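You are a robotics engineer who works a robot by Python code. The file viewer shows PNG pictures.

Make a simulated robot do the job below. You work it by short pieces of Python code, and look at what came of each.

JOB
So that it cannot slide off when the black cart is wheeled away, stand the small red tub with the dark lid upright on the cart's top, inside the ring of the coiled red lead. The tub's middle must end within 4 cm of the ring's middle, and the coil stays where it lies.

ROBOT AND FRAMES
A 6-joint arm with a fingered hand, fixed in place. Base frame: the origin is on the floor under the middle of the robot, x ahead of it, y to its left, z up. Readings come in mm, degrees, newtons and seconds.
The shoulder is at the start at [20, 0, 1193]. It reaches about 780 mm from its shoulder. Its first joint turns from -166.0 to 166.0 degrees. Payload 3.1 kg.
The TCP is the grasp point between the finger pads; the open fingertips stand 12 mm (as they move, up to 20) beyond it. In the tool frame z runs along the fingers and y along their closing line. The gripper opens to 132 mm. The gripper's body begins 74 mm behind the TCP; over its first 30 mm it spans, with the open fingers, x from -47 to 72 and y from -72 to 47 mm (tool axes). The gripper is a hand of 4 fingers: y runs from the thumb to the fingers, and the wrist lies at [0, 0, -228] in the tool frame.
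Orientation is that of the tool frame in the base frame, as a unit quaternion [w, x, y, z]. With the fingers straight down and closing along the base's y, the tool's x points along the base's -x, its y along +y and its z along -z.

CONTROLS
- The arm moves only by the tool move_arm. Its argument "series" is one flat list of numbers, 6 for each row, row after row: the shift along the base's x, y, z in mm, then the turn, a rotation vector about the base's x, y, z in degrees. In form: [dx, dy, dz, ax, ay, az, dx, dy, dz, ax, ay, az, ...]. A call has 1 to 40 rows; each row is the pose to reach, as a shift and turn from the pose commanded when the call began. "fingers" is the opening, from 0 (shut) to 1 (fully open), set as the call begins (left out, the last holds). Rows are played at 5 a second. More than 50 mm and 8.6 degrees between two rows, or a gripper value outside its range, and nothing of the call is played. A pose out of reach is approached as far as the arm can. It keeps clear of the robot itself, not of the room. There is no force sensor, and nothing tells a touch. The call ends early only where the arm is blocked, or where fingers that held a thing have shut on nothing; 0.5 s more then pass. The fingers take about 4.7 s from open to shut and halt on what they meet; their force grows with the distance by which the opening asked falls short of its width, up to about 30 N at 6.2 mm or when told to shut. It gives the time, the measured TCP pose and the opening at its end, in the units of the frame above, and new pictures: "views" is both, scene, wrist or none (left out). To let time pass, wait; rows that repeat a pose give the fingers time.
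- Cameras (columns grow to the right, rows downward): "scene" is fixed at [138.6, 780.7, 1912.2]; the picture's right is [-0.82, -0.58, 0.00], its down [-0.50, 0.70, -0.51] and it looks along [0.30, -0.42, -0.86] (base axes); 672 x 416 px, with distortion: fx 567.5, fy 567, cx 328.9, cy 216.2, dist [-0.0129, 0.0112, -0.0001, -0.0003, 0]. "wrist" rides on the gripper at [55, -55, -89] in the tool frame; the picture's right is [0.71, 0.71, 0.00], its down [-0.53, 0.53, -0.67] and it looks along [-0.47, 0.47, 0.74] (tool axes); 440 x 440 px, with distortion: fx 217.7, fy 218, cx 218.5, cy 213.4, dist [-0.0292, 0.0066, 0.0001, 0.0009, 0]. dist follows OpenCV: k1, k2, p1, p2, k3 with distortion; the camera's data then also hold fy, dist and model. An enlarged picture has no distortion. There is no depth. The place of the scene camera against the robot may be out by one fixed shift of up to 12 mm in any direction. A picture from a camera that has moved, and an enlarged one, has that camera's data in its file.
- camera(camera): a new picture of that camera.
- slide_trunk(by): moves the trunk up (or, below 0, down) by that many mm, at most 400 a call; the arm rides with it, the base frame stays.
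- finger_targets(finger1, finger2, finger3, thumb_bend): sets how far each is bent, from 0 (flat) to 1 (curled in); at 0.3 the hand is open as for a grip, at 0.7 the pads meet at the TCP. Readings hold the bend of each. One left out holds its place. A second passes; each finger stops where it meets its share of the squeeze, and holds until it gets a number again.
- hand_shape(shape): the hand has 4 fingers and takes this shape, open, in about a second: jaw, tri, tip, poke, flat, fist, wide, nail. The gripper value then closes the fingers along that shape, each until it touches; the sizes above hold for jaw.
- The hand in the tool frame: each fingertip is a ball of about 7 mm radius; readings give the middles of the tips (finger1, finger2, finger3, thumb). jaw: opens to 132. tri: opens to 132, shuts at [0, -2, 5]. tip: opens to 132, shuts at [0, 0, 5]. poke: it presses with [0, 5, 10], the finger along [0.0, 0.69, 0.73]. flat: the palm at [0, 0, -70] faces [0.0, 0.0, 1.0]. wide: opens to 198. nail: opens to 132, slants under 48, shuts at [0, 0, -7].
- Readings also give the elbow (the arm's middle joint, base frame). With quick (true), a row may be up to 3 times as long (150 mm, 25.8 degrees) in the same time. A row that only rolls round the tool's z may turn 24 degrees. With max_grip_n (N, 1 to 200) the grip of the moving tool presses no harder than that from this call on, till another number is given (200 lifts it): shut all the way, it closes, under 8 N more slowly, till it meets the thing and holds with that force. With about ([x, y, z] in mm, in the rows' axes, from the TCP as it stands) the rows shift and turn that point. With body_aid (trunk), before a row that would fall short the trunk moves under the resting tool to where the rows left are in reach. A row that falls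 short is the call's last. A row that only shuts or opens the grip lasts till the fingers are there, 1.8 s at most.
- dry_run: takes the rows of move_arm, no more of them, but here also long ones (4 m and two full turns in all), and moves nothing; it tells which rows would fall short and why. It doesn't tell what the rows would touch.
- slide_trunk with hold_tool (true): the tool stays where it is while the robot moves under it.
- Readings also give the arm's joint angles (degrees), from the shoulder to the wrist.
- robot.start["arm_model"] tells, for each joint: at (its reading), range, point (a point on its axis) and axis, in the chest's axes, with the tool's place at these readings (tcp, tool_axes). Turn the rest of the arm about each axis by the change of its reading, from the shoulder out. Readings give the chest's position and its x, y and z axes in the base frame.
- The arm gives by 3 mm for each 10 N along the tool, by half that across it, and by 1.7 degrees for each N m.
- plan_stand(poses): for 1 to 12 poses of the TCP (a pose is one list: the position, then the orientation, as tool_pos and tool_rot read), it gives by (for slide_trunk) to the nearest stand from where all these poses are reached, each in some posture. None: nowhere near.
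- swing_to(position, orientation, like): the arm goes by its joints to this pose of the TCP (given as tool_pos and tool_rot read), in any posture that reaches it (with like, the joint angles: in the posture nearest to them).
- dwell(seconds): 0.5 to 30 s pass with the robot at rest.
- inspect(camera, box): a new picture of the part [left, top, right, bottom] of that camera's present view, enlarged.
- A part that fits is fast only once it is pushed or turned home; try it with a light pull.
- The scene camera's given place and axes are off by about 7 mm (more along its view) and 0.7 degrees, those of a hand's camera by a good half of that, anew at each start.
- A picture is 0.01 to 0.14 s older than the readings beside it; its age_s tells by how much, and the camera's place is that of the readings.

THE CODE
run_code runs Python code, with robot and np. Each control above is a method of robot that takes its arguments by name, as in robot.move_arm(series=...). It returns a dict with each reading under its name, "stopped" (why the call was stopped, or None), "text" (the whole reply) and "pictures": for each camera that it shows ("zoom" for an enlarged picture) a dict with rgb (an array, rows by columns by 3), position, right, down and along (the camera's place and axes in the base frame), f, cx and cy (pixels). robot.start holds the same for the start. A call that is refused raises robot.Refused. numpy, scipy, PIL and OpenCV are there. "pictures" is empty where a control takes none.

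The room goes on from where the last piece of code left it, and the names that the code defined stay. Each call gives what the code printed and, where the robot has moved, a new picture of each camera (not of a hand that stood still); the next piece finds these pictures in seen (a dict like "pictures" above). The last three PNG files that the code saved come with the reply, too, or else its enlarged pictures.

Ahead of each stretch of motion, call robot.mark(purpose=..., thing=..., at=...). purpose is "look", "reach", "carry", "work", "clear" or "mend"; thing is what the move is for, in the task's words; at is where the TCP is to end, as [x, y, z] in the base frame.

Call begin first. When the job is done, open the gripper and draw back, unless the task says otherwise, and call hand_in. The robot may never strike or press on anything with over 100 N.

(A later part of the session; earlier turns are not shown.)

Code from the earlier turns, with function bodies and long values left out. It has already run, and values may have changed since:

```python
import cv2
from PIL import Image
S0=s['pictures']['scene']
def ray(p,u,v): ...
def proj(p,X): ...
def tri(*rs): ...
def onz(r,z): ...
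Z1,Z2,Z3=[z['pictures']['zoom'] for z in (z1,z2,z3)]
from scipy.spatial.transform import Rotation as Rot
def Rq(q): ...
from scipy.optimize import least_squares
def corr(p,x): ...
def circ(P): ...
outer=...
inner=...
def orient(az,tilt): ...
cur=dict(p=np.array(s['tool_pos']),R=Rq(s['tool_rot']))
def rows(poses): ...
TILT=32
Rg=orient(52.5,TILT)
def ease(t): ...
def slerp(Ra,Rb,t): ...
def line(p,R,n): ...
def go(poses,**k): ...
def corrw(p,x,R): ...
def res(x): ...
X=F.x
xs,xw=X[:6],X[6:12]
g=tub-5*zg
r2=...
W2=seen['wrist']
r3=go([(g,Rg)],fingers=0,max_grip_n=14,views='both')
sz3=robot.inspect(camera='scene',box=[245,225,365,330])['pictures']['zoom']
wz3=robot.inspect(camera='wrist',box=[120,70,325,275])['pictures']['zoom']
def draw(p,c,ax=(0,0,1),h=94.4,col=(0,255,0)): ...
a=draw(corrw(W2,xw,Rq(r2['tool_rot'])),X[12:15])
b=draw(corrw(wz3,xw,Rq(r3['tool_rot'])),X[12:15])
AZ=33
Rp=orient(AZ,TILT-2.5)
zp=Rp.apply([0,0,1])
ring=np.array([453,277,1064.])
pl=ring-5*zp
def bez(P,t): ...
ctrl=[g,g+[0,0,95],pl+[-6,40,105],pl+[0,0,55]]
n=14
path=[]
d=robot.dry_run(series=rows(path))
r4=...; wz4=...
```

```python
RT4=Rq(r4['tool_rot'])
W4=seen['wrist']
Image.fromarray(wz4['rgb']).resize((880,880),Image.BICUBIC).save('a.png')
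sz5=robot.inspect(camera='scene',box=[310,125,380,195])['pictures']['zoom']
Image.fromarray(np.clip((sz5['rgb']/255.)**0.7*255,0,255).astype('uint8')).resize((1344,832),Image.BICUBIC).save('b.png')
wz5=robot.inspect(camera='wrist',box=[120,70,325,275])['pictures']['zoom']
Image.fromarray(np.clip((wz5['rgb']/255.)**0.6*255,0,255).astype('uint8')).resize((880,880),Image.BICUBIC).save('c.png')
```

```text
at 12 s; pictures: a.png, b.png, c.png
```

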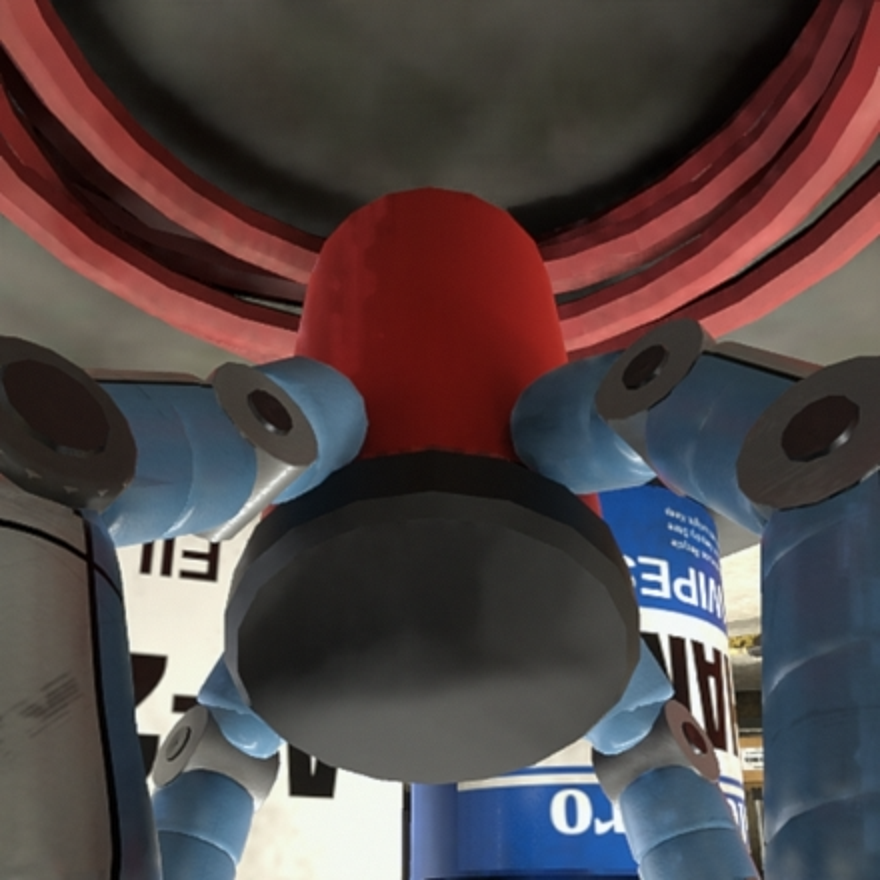

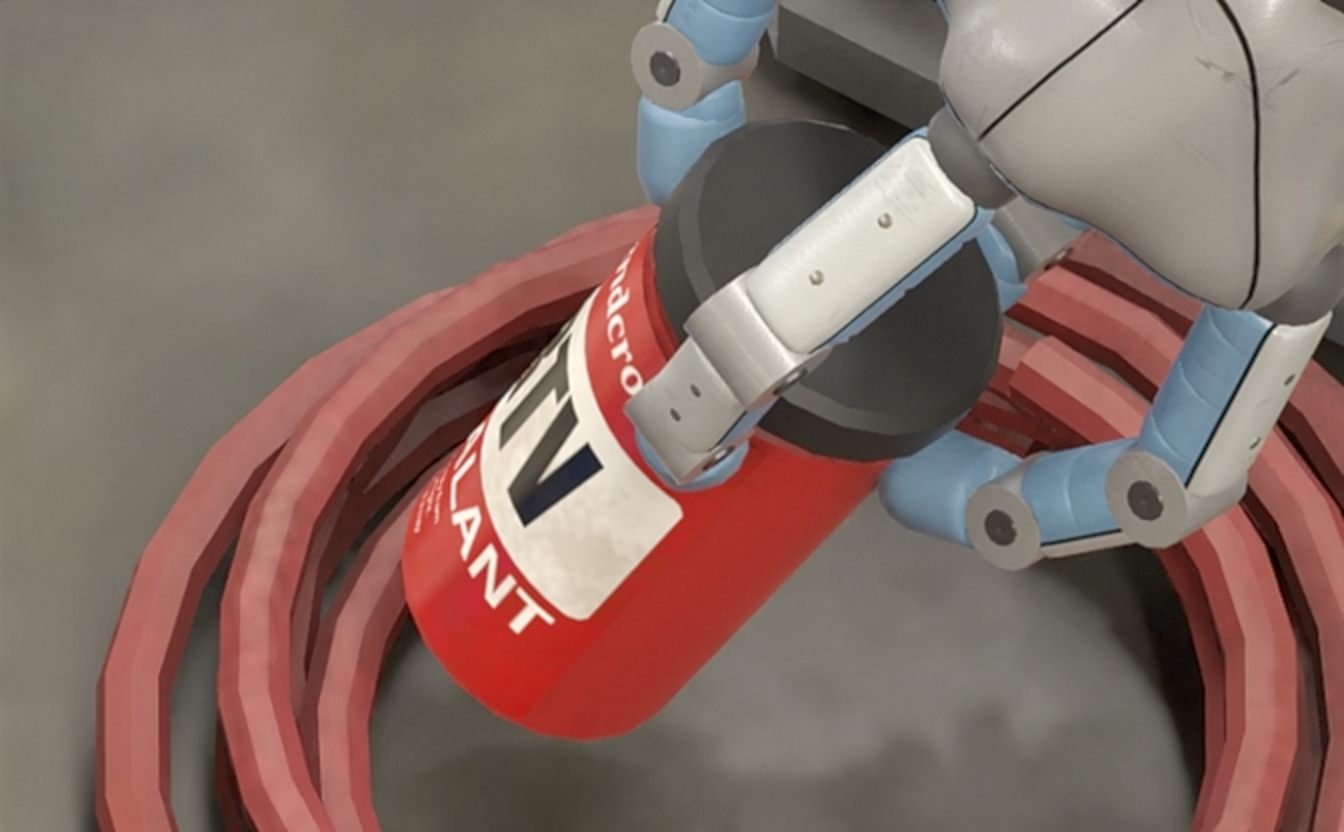

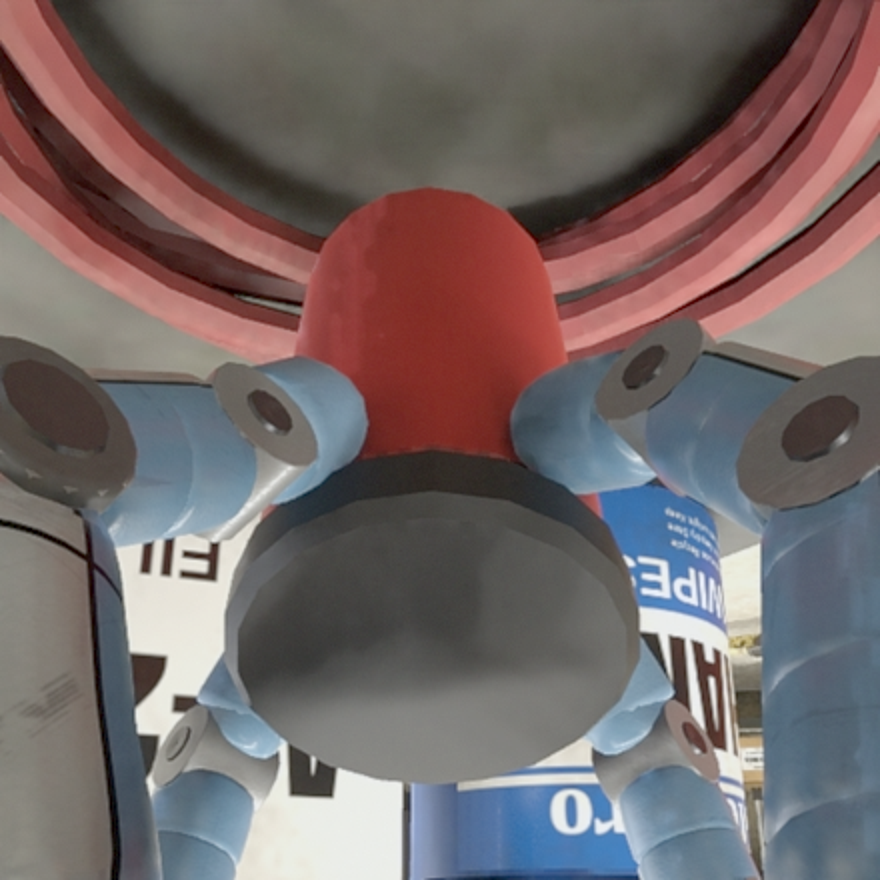

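```python
def fitpose(data,c0,h=94.4):
    def f(x):
        c=x[:3];ax=np.array([x[3],x[4],1.]);ax/=np.linalg.norm(ax);r=[]
        for p,pts,hh,rad,w in data:
            for q in pts:
                o,d=ray(p,*q);cc=c+ax*hh;P=o+d*np.dot(cc-o,ax)/np.dot(d,ax)
                r.append((np.linalg.norm(P-cc)-rad)*w)
        return r
    F=least_squares(f,c0);x=F.x;ax=np.array([x[3],x[4],1.]);ax/=np.linalg.norm(ax)
    print(np.round(F.fun,1));return x[:3],ax
cw=corrw(wz4,xw,RT4);cs=corr(sz5,xs)
hf=lambda L:(np.array(L)-0.5)/2
data=[(cw,hf([(326,243),(352,213),(388,193),(430,187),(472,194),(508,212),(534,241)]),0,25,1),
(cw,hf([(225,630),(250,565),(300,522),(365,498),(432,490),(500,499),(560,521),(612,566),(640,630),(622,700),(575,745),(510,773),(440,783),(365,775),(300,749),(250,705)]),94.0,25.9,1),
(cs,hf([(402,565),(415,625),(450,680),(490,708),(530,730),(580,741),(625,733)]),0,25,.7),
(cs,hf([(680,195),(715,140),(750,122),(795,118),(845,127),(1002,320),(992,375),(960,418),(895,436),(840,427),(795,404),(683,250)]),94.0,26.1,.7)]
c4,ax4=fitpose(data,np.array([482,297,1065,-.45,-.3]))
print(c4,ax4,np.degrees(np.arccos(ax4[2])),np.degrees(np.arctan2(-ax4[1],-ax4[0])))
ct=RT4.inv().apply(c4-r4['tool_pos']);at=RT4.inv().apply(ax4);print(ct,at)
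Image.fromarray(draw(cw,c4,ax4)).resize((880,880)).save('a.png');Image.fromarray(draw(cs,c4,ax4)).save('b.png')
im=W4['rgb'].copy();t=np.linspace(0,2*np.pi,90)
for rr,zz,col in((62,1012,(0,255,0)),(106,1035,(0,255,255))):
    P=np.c_[453+rr*np.cos(t),277+rr*np.sin(t),np.full(90,zz)];cW=corrw(W4,xw,RT4)
    for q in proj(cW,P):
        if abs(q).max()<2000:cv2.circle(im,(int(q[0]),int(q[1])),1,col,-1)
Image.fromarray(im).resize((880,880)).save('c.png')
```

```text
[-0.1  0.2  0.3  0.1 -0.   0.  -0.3  0.3  0.5  0.6  0.4  0.4  0.1  0.1
 -0.3 -0.2  0.2  0.4  0.4  0.4  0.3  0.2  0.1 -0.6 -0.1  0.4 -0.1  0.2
  0.4  0.3  0.7  0.4  0.3  0.2  0.3  0.2  0.1  0.4  0.6  0.7  0.6  0.5]
[ 487.14102369  296.55246387 1055.62514211] [-0.38734431 -0.24461022  0.8888927 ] 27.26556834910387 32.27265208661523
[-3.35996387 -0.4855549  82.89615949] [-0.02913316  0.03476866 -0.99897067]
at 12 s; pictures: a.png, b.png, c.png
```

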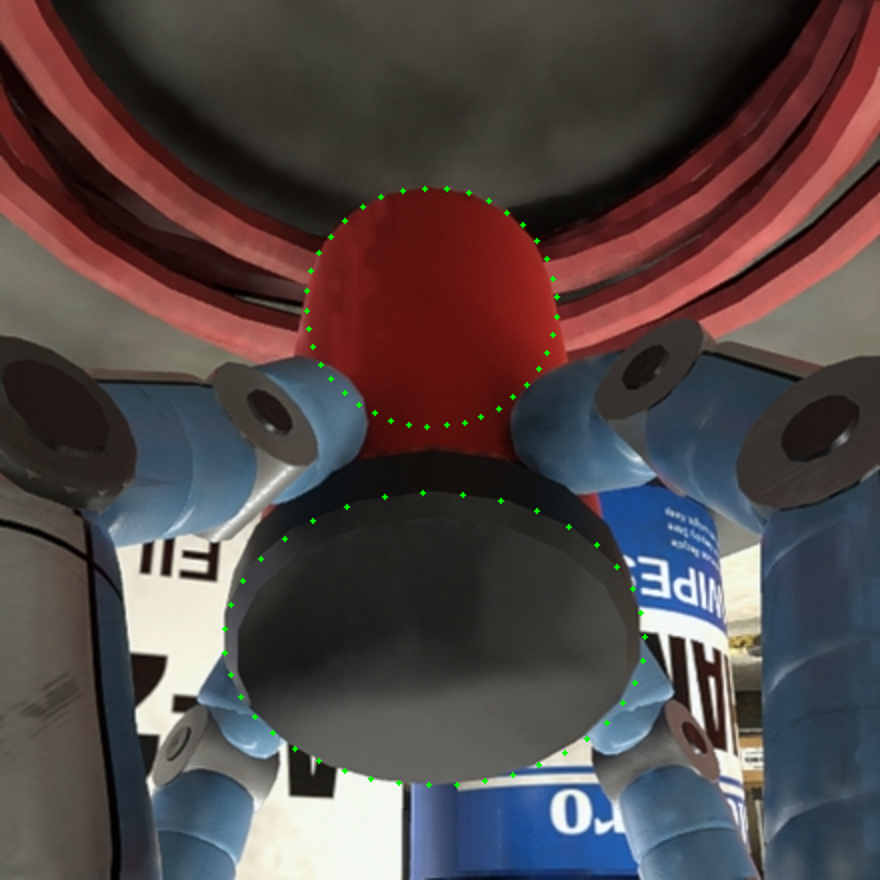

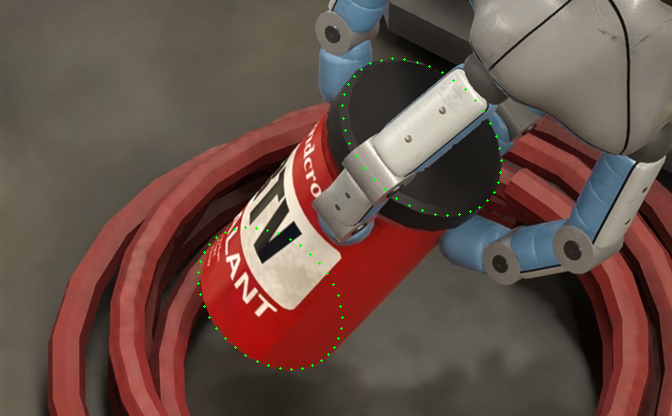

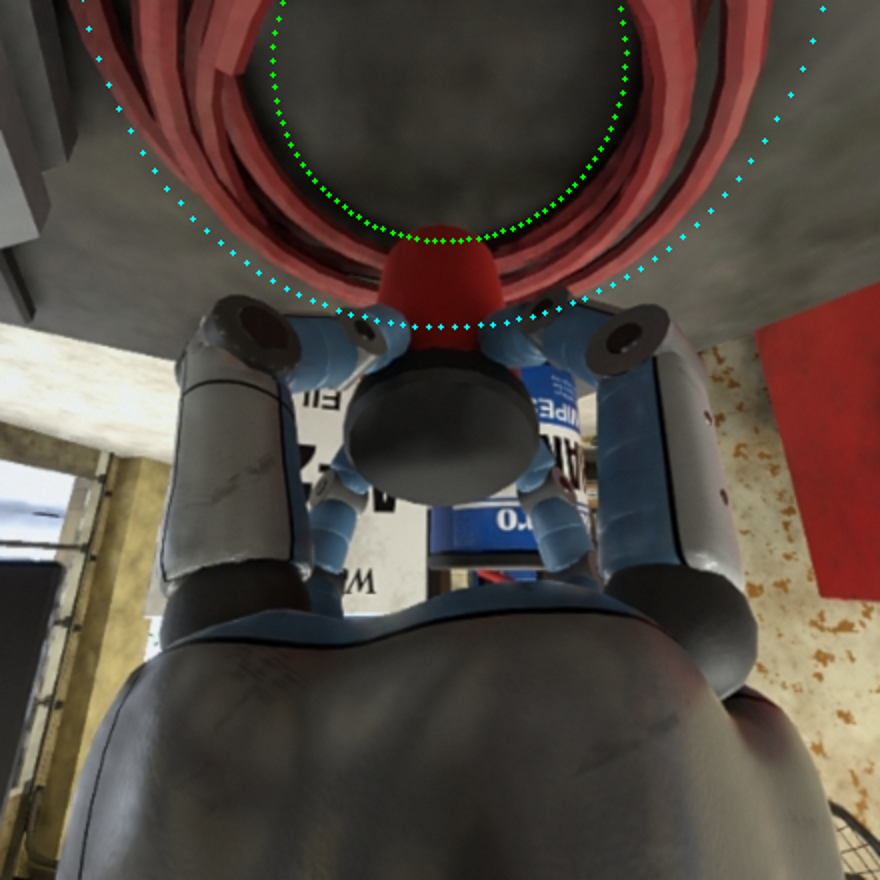

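```python
v=np.cross(ax4,[0,0,1]);dR=Rot.from_rotvec(v/np.linalg.norm(v)*np.arccos(ax4[2]))
Ru=dR*cur['R'];ZT=1003.8
foot=np.array([454,274,ZT])
pu=foot-Ru.apply(ct)
p0=cur['p'].copy();Ra=cur['R'];n=10;path=[]
for i in range(1,n+1):
    t=ease(min(1,i/8));tz=ease(max(0,(i-2)/8))
    p=p0+(pu+[0,0,6]-p0)*np.array([t,t,tz]);path.append((p,slerp(Ra,Ru,t)))
print(np.array([p+R.apply(ct) for p,R in path]).round())
d=robot.dry_run(series=rows(path));print(d['text'])
if d['text'].startswith('every row'):
    robot.mark(purpose='carry',thing='small red tub with the dark lid',at=[float(x) for x in pu.round()])
    r5=go(path,views='both')
    RT5=Rq(r5['tool_rot']);c5=np.array(r5['tool_pos'])+RT5.apply(ct);ax5=RT5.apply(at);print(c5,ax5)
    wz6=robot.inspect(camera='wrist',box=[120,70,325,275])['pictures']['zoom']
    sz6=robot.inspect(camera='scene',box=[315,135,395,215])['pictures']['zoom']
    Image.fromarray(draw(corrw(wz6,xw,RT5),c5,ax5)).resize((880,880)).save('a.png');Image.fromarray(draw(corr(sz6,xs),c5,ax5)).save('b.png')
```

```text
[[ 487.  296. 1051.]
 [ 483.  293. 1049.]
 [ 478.  290. 1046.]
 [ 472.  286. 1040.]
 [ 465.  281. 1033.]
 [ 459.  277. 1026.]
 [ 455.  275. 1019.]
 [ 454.  274. 1014.]
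 [ 454.  274. 1011.]
 [ 454.  274. 1010.]]
every row is in reach
fingertips at the last pose, as now bent (base frame): [[425.0, 277.0, 1089.0], [454.0, 304.0, 1090.0], [480.0, 265.0, 1090.0], [442.0, 250.0, 1089.0]]
time_s: 15.0
tool_pos: [445.5, 271.5, 1093.6]
tool_rot: [0.015, 0.104, 0.994, 0.017]
finger_gap: 44.0
shape: jaw
bend: [0.61, 0.55, 0.54, 0.58]
fingertips: [[20.8, 1.3, 4.3], [0.0, 32.2, 4.1], [-33.8, 0.1, 4.4], [0.3, -23.7, 4.2]]
joint angles: [-32.2, 46.8, 0.0, 57.5, 0.5, 73.1, -45.9]
elbow: [209.4, 120.4, 1356.2]
joints allow a turn about the tool's z of: [210.0, -120.0]
trunk travel left (down, up): [-318.0, 68.0]
chest position: [1.9, 2.7, 1192.8]
chest axes: [[1.0, 0.0, -0.0013], [0.0, 1.0, -0.0016], [0.0013, 0.0016, 1.0]]
[ 451.45235521  272.87293732 1010.85954502] [ 0.00232193 -0.00270994  0.99999363]
at 15 s; pictures: scene, wrist, a.png, b.png
```

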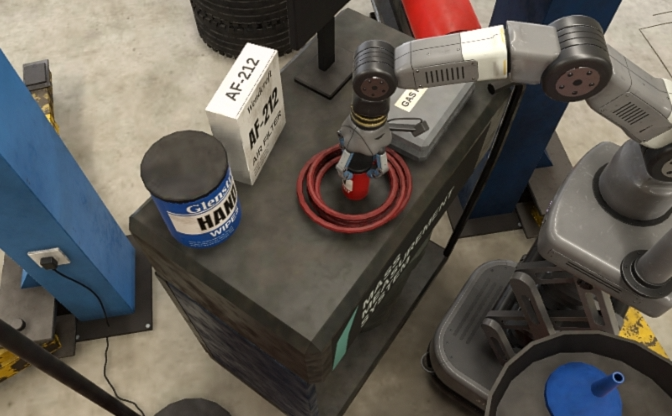

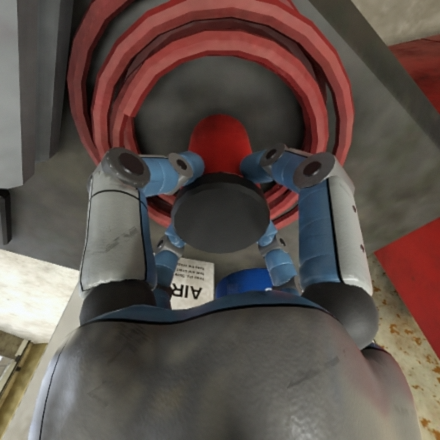

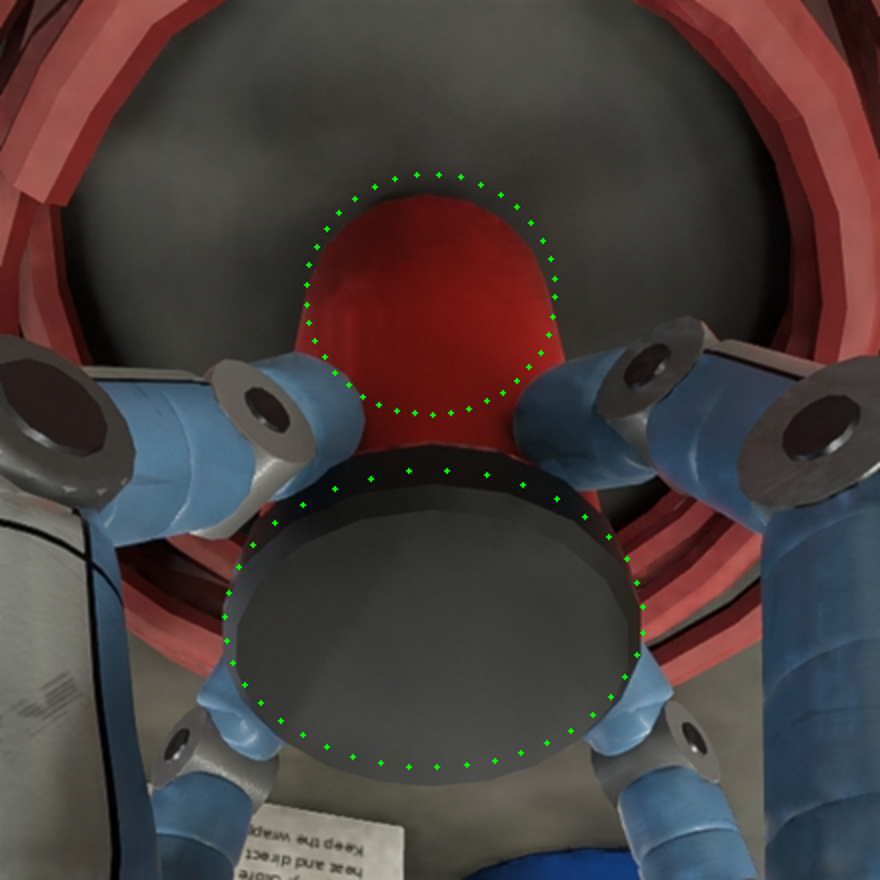

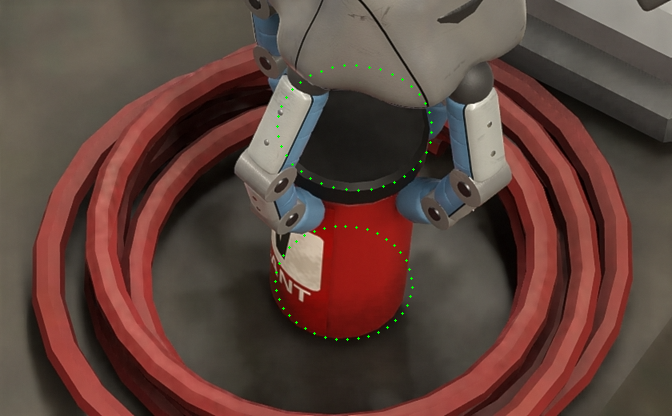

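```python
pd=cur['p']+[0.5,0,-8]
robot.mark(purpose='carry',thing='small red tub with the dark lid',at=[float(x) for x in pd.round()])
r6=go(line(pd,Ru,3),views='both')
wz7=robot.inspect(camera='wrist',box=[120,70,325,275])['pictures']['zoom']
sz7=robot.inspect(camera='scene',box=[315,135,395,215])['pictures']['zoom']
Image.fromarray(np.hstack([wz6['rgb'],wz7['rgb']])).save('a.png');Image.fromarray(np.vstack([sz6['rgb'],draw(corr(sz7,xs),[454,274,ZT])])).save('b.png')
def lowred(p):
    im=p['rgb'].astype(int);m=(im[:,:,0]>1.8*im[:,:,1])&(im[:,:,0]>25)
    return np.mean([np.where(m[250:385,u])[0].max()+250 for u in range(330,355)])
print(lowred(sz6),lowred(sz7),proj(corr(sz7,xs),[c5,c5+np.array(r6['tool_pos'])-r5['tool_pos']]))
```

```text
time_s: 16.1
tool_pos: [447.6, 272.9, 1086.0]
tool_rot: [0.015, 0.104, 0.994, 0.017]
finger_gap: 43.9
shape: jaw
bend: [0.61, 0.55, 0.54, 0.58]
fingertips: [[20.8, 1.3, 4.3], [0.0, 32.2, 4.1], [-33.8, 0.1, 4.4], [0.3, -23.7, 4.2]]
joint angles: [-32.2, 47.3, 0.0, 58.1, 0.5, 71.9, -46.0]
elbow: [208.5, 119.9, 1353.5]
joints allow a turn about the tool's z of: [210.0, -120.0]
trunk travel left (down, up): [-318.0, 68.0]
chest position: [1.9, 2.6, 1192.8]
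chest axes: [[1.0, 0.0, -0.0013], [0.0, 1.0, -0.0015], [0.0013, 0.0015, 1.0]]
338.48 348.52 [[343.37051917 281.67448232]
 [335.71327264 292.92588913]]
at 16 s; pictures: scene, wrist, a.png, b.png
```

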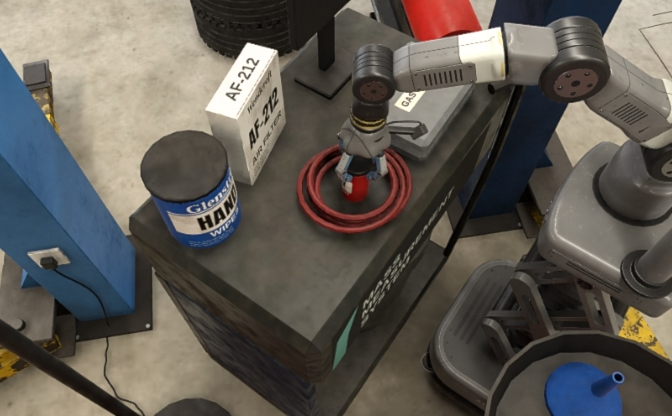

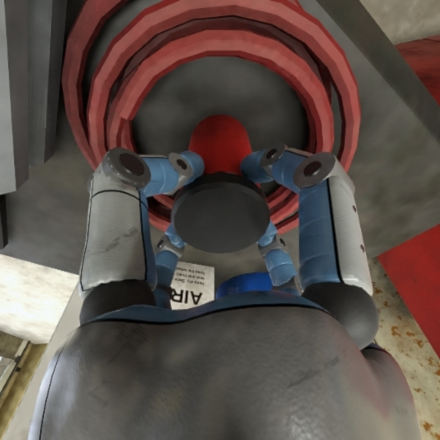

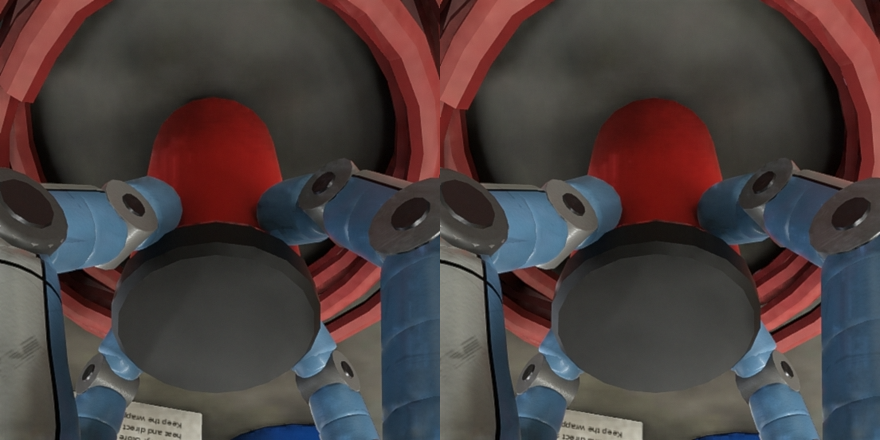

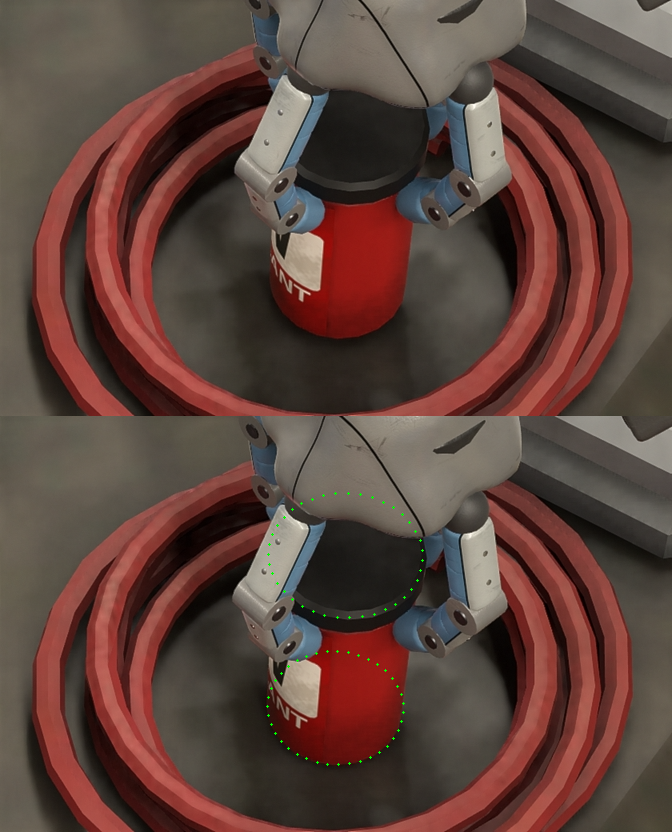

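```python
def shift(a,b,box):
    l,t,r,bm=box
    A=cv2.cvtColor(a['rgb'],cv2.COLOR_RGB2GRAY)[t:bm,l:r].astype('float32');B=cv2.cvtColor(b['rgb'],cv2.COLOR_RGB2GRAY)[t:bm,l:r].astype('float32')
    A=a['rgb'][t:bm,l:r,1].astype('float32');B=b['rgb'][t:bm,l:r,1].astype('float32')
    return cv2.findTransformECC(A,B,np.eye(2,3,dtype='float32'),cv2.MOTION_TRANSLATION)[1][:,2].round(2)
print('foot',shift(wz6,wz7,(175,85,260,125)),'lid',shift(wz6,wz7,(150,215,290,280)),'finger',shift(wz6,wz7,(110,185,170,230)))
for p in (wz6,wz7):
    im=p['rgb'].astype(float);pr=(im[85:115,205:225,0]-im[85:115,205:225,1]).mean(1);print(pr.round())
Image.fromarray(np.clip((np.vstack([sz6['rgb'][220:400,220:460],sz7['rgb'][220:400,220:460],Z1['rgb'][230:410,230:470]])/255.)**0.6*255,0,255).astype('uint8')).resize((480,1080),Image.BICUBIC).save('a.png')
```

```text
foot [1.75 1.66] lid [ 0.   -0.85] finger [ 0.15 -0.43]
[ 2.  2.  2.  2.  2.  2.  2.  2.  2.  2.  3.  8. 21. 39. 53. 60. 62. 63.
 64. 66. 67. 67. 67. 66. 66. 66. 65. 66. 66. 66.]
[ 3.  3.  3.  3.  3.  3.  2.  2.  2.  3.  3.  5. 12. 27. 42. 51. 54. 56.
 57. 58. 59. 61. 62. 64. 65. 66. 67. 67. 68. 69.]
at 16 s; pictures: a.png
```

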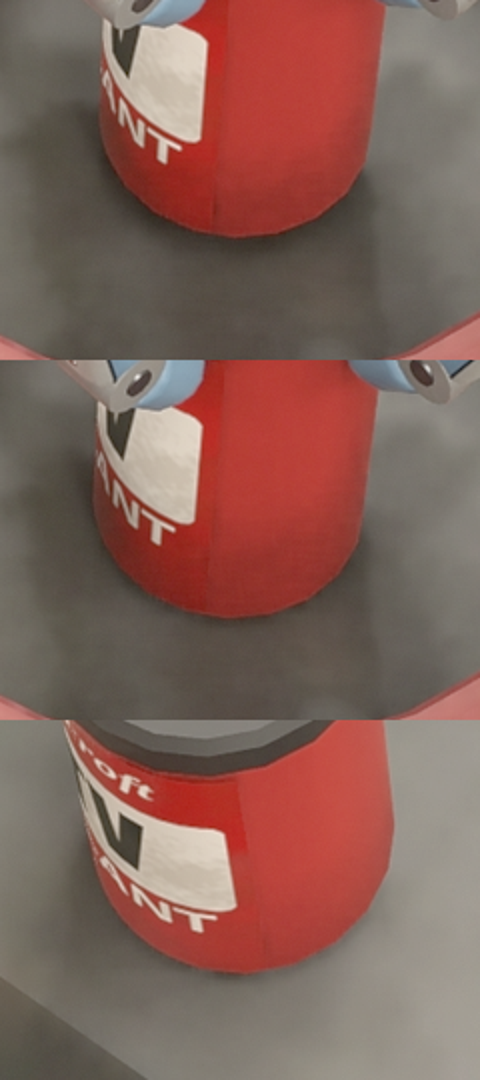

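```python
home=np.array([400,240,1195.])
robot.mark(purpose='clear',thing='small red tub with the dark lid',at=[float(x) for x in home])
r7=go([(cur['p'],cur['R'])],fingers=0.68,views='both')
sz8=robot.inspect(camera='scene',box=[315,135,395,215])['pictures']['zoom']
Rh=orient(AZ,8)
ctrl=[cur['p'],cur['p']+[0,0,70],home];n=7
path=[(bez(ctrl,ease(i/n)),slerp(cur['R'],Rh,ease(i/n)**2)) for i in range(1,n+1)]
print(np.array([p for p,_ in path]).round());print(robot.dry_run(series=rows(path))['text'])
```

```text
time_s: 17.2
tool_pos: [447.1, 272.9, 1085.6]
tool_rot: [0.015, 0.104, 0.994, 0.017]
finger_gap: 88.9
shape: jaw
bend: [0.43, 0.42, 0.41, 0.44]
fingertips: [[51.1, -0.8, 5.1], [0.2, 52.6, 5.1], [-54.2, 0.0, 4.4], [-0.2, -51.5, 4.6]]
joint angles: [-32.2, 47.2, 0.0, 58.4, 0.5, 71.8, -46.0]
elbow: [208.5, 119.9, 1353.5]
joints allow a turn about the tool's z of: [210.0, -120.0]
trunk travel left (down, up): [-318.0, 68.0]
chest position: [1.8, 2.6, 1192.8]
chest axes: [[1.0, 0.0, -0.0013], [0.0, 1.0, -0.0015], [0.0013, 0.0015, 1.0]]
[[ 449.  273. 1091.]
 [ 447.  272. 1110.]
 [ 441.  268. 1135.]
 [ 431.  261. 1159.]
 [ 417.  251. 1179.]
 [ 405.  243. 1191.]
 [ 400.  240. 1195.]]
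every row is in reach
fingertips at the last pose, as now bent (base frame): [[349.0, 250.0, 1186.0], [410.0, 291.0, 1197.0], [451.0, 228.0, 1197.0], [389.0, 190.0, 1186.0]]
at 17 s; pictures: scene, wrist, 047_zoom.png
```

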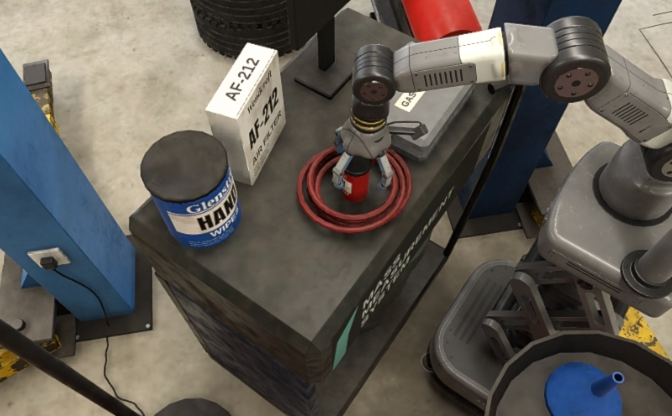

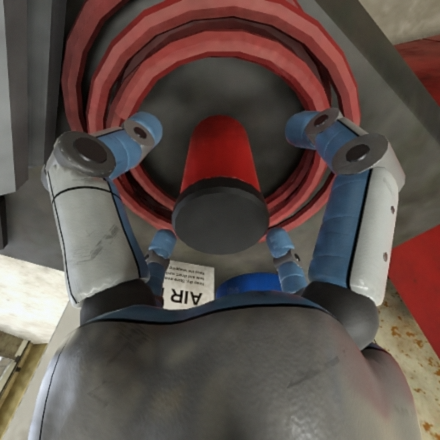

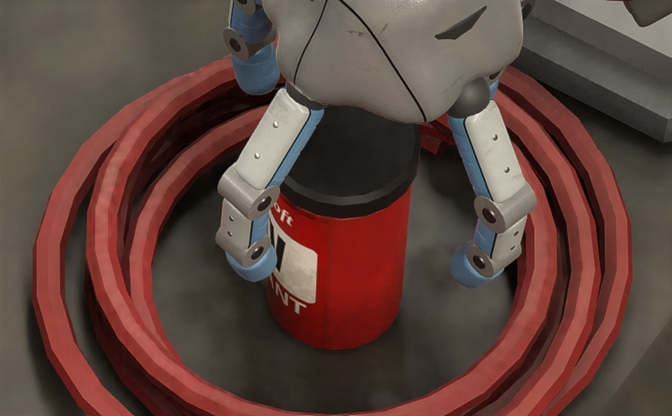

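```python
robot.mark(purpose='clear',thing='small red tub with the dark lid',at=[float(x) for x in home])
r8=go(path,fingers=1.0,views='both')
zf=robot.inspect(camera='scene',box=[285,120,425,250])['pictures']['zoom']
im=draw(corr(zf,xs),[454,274,ZT])
for q in outer+inner:cv2.circle(im,q,2,(0,255,255),-1)
Image.fromarray(im).resize((1008,624),Image.BICUBIC).save('a.png')
df=np.abs(r8['pictures']['scene']['rgb'].astype(int)-S0['rgb'].astype(int)).max(2)
Image.fromarray(np.clip(df*3,0,255).astype('uint8')).save('b.png')
```

```text
time_s: 19.0
tool_pos: [399.1, 238.3, 1196.3]
tool_rot: [0.056, 0.105, 0.992, 0.046]
finger_gap: 131.8
shape: jaw
bend: [0.3, 0.3, 0.3, 0.3]
fingertips: [[71.2, 0.7, 4.1], [0.2, 71.8, 4.8], [-73.1, -0.1, 4.7], [-0.6, -73.0, 4.8]]
joint angles: [-32.0, 23.8, 0.0, 75.1, 0.3, 72.7, -46.1]
elbow: [139.2, 72.5, 1430.0]
joints allow a turn about the tool's z of: [210.0, -120.0]
trunk travel left (down, up): [-318.0, 68.0]
chest position: [1.4, 2.3, 1192.8]
chest axes: [[1.0, 0.0, -0.0009], [0.0, 1.0, -0.0013], [0.0009, 0.0013, 1.0]]
at 19 s; pictures: scene, wrist, a.png, b.png
```

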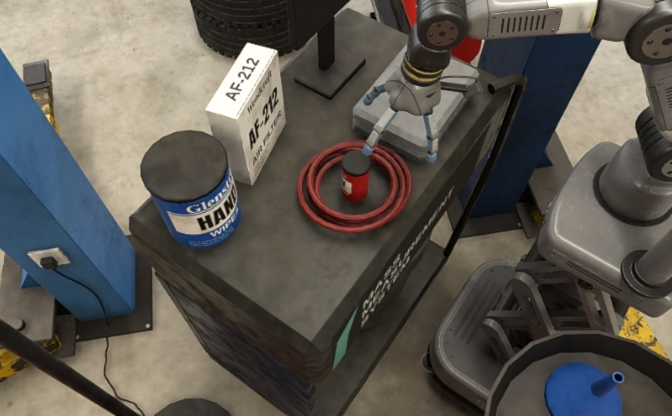

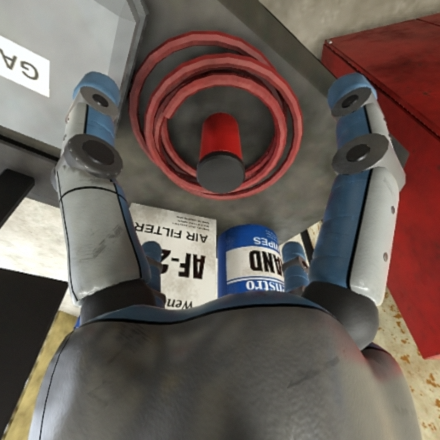

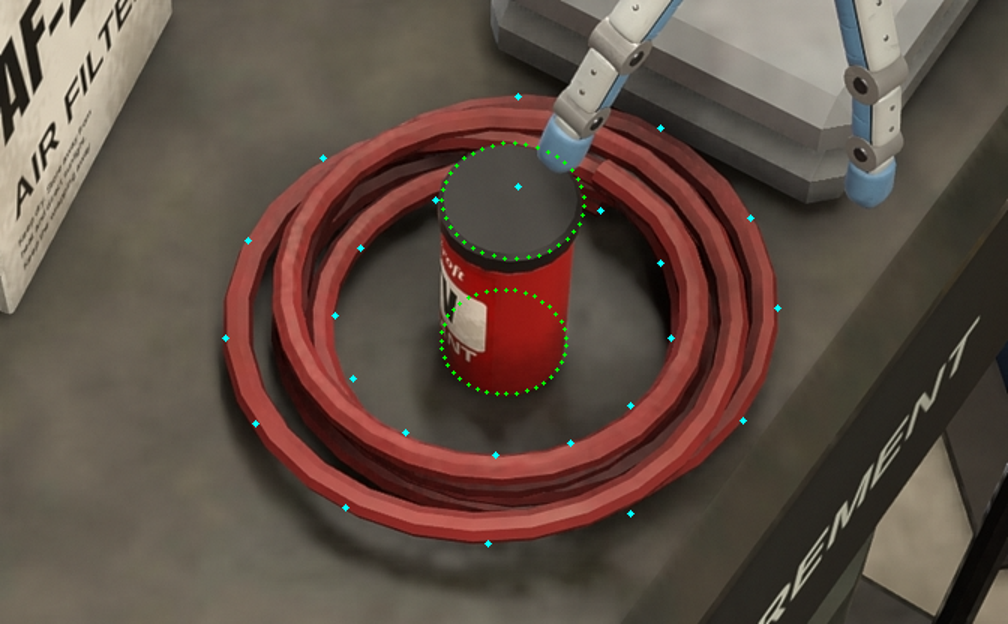

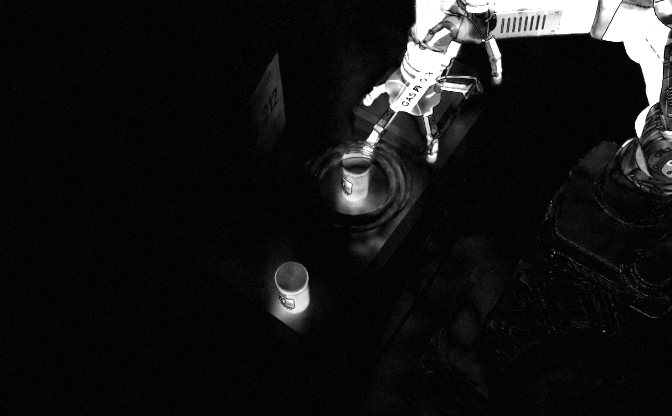

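Request:
hand_in()

```text
Handed in.
```

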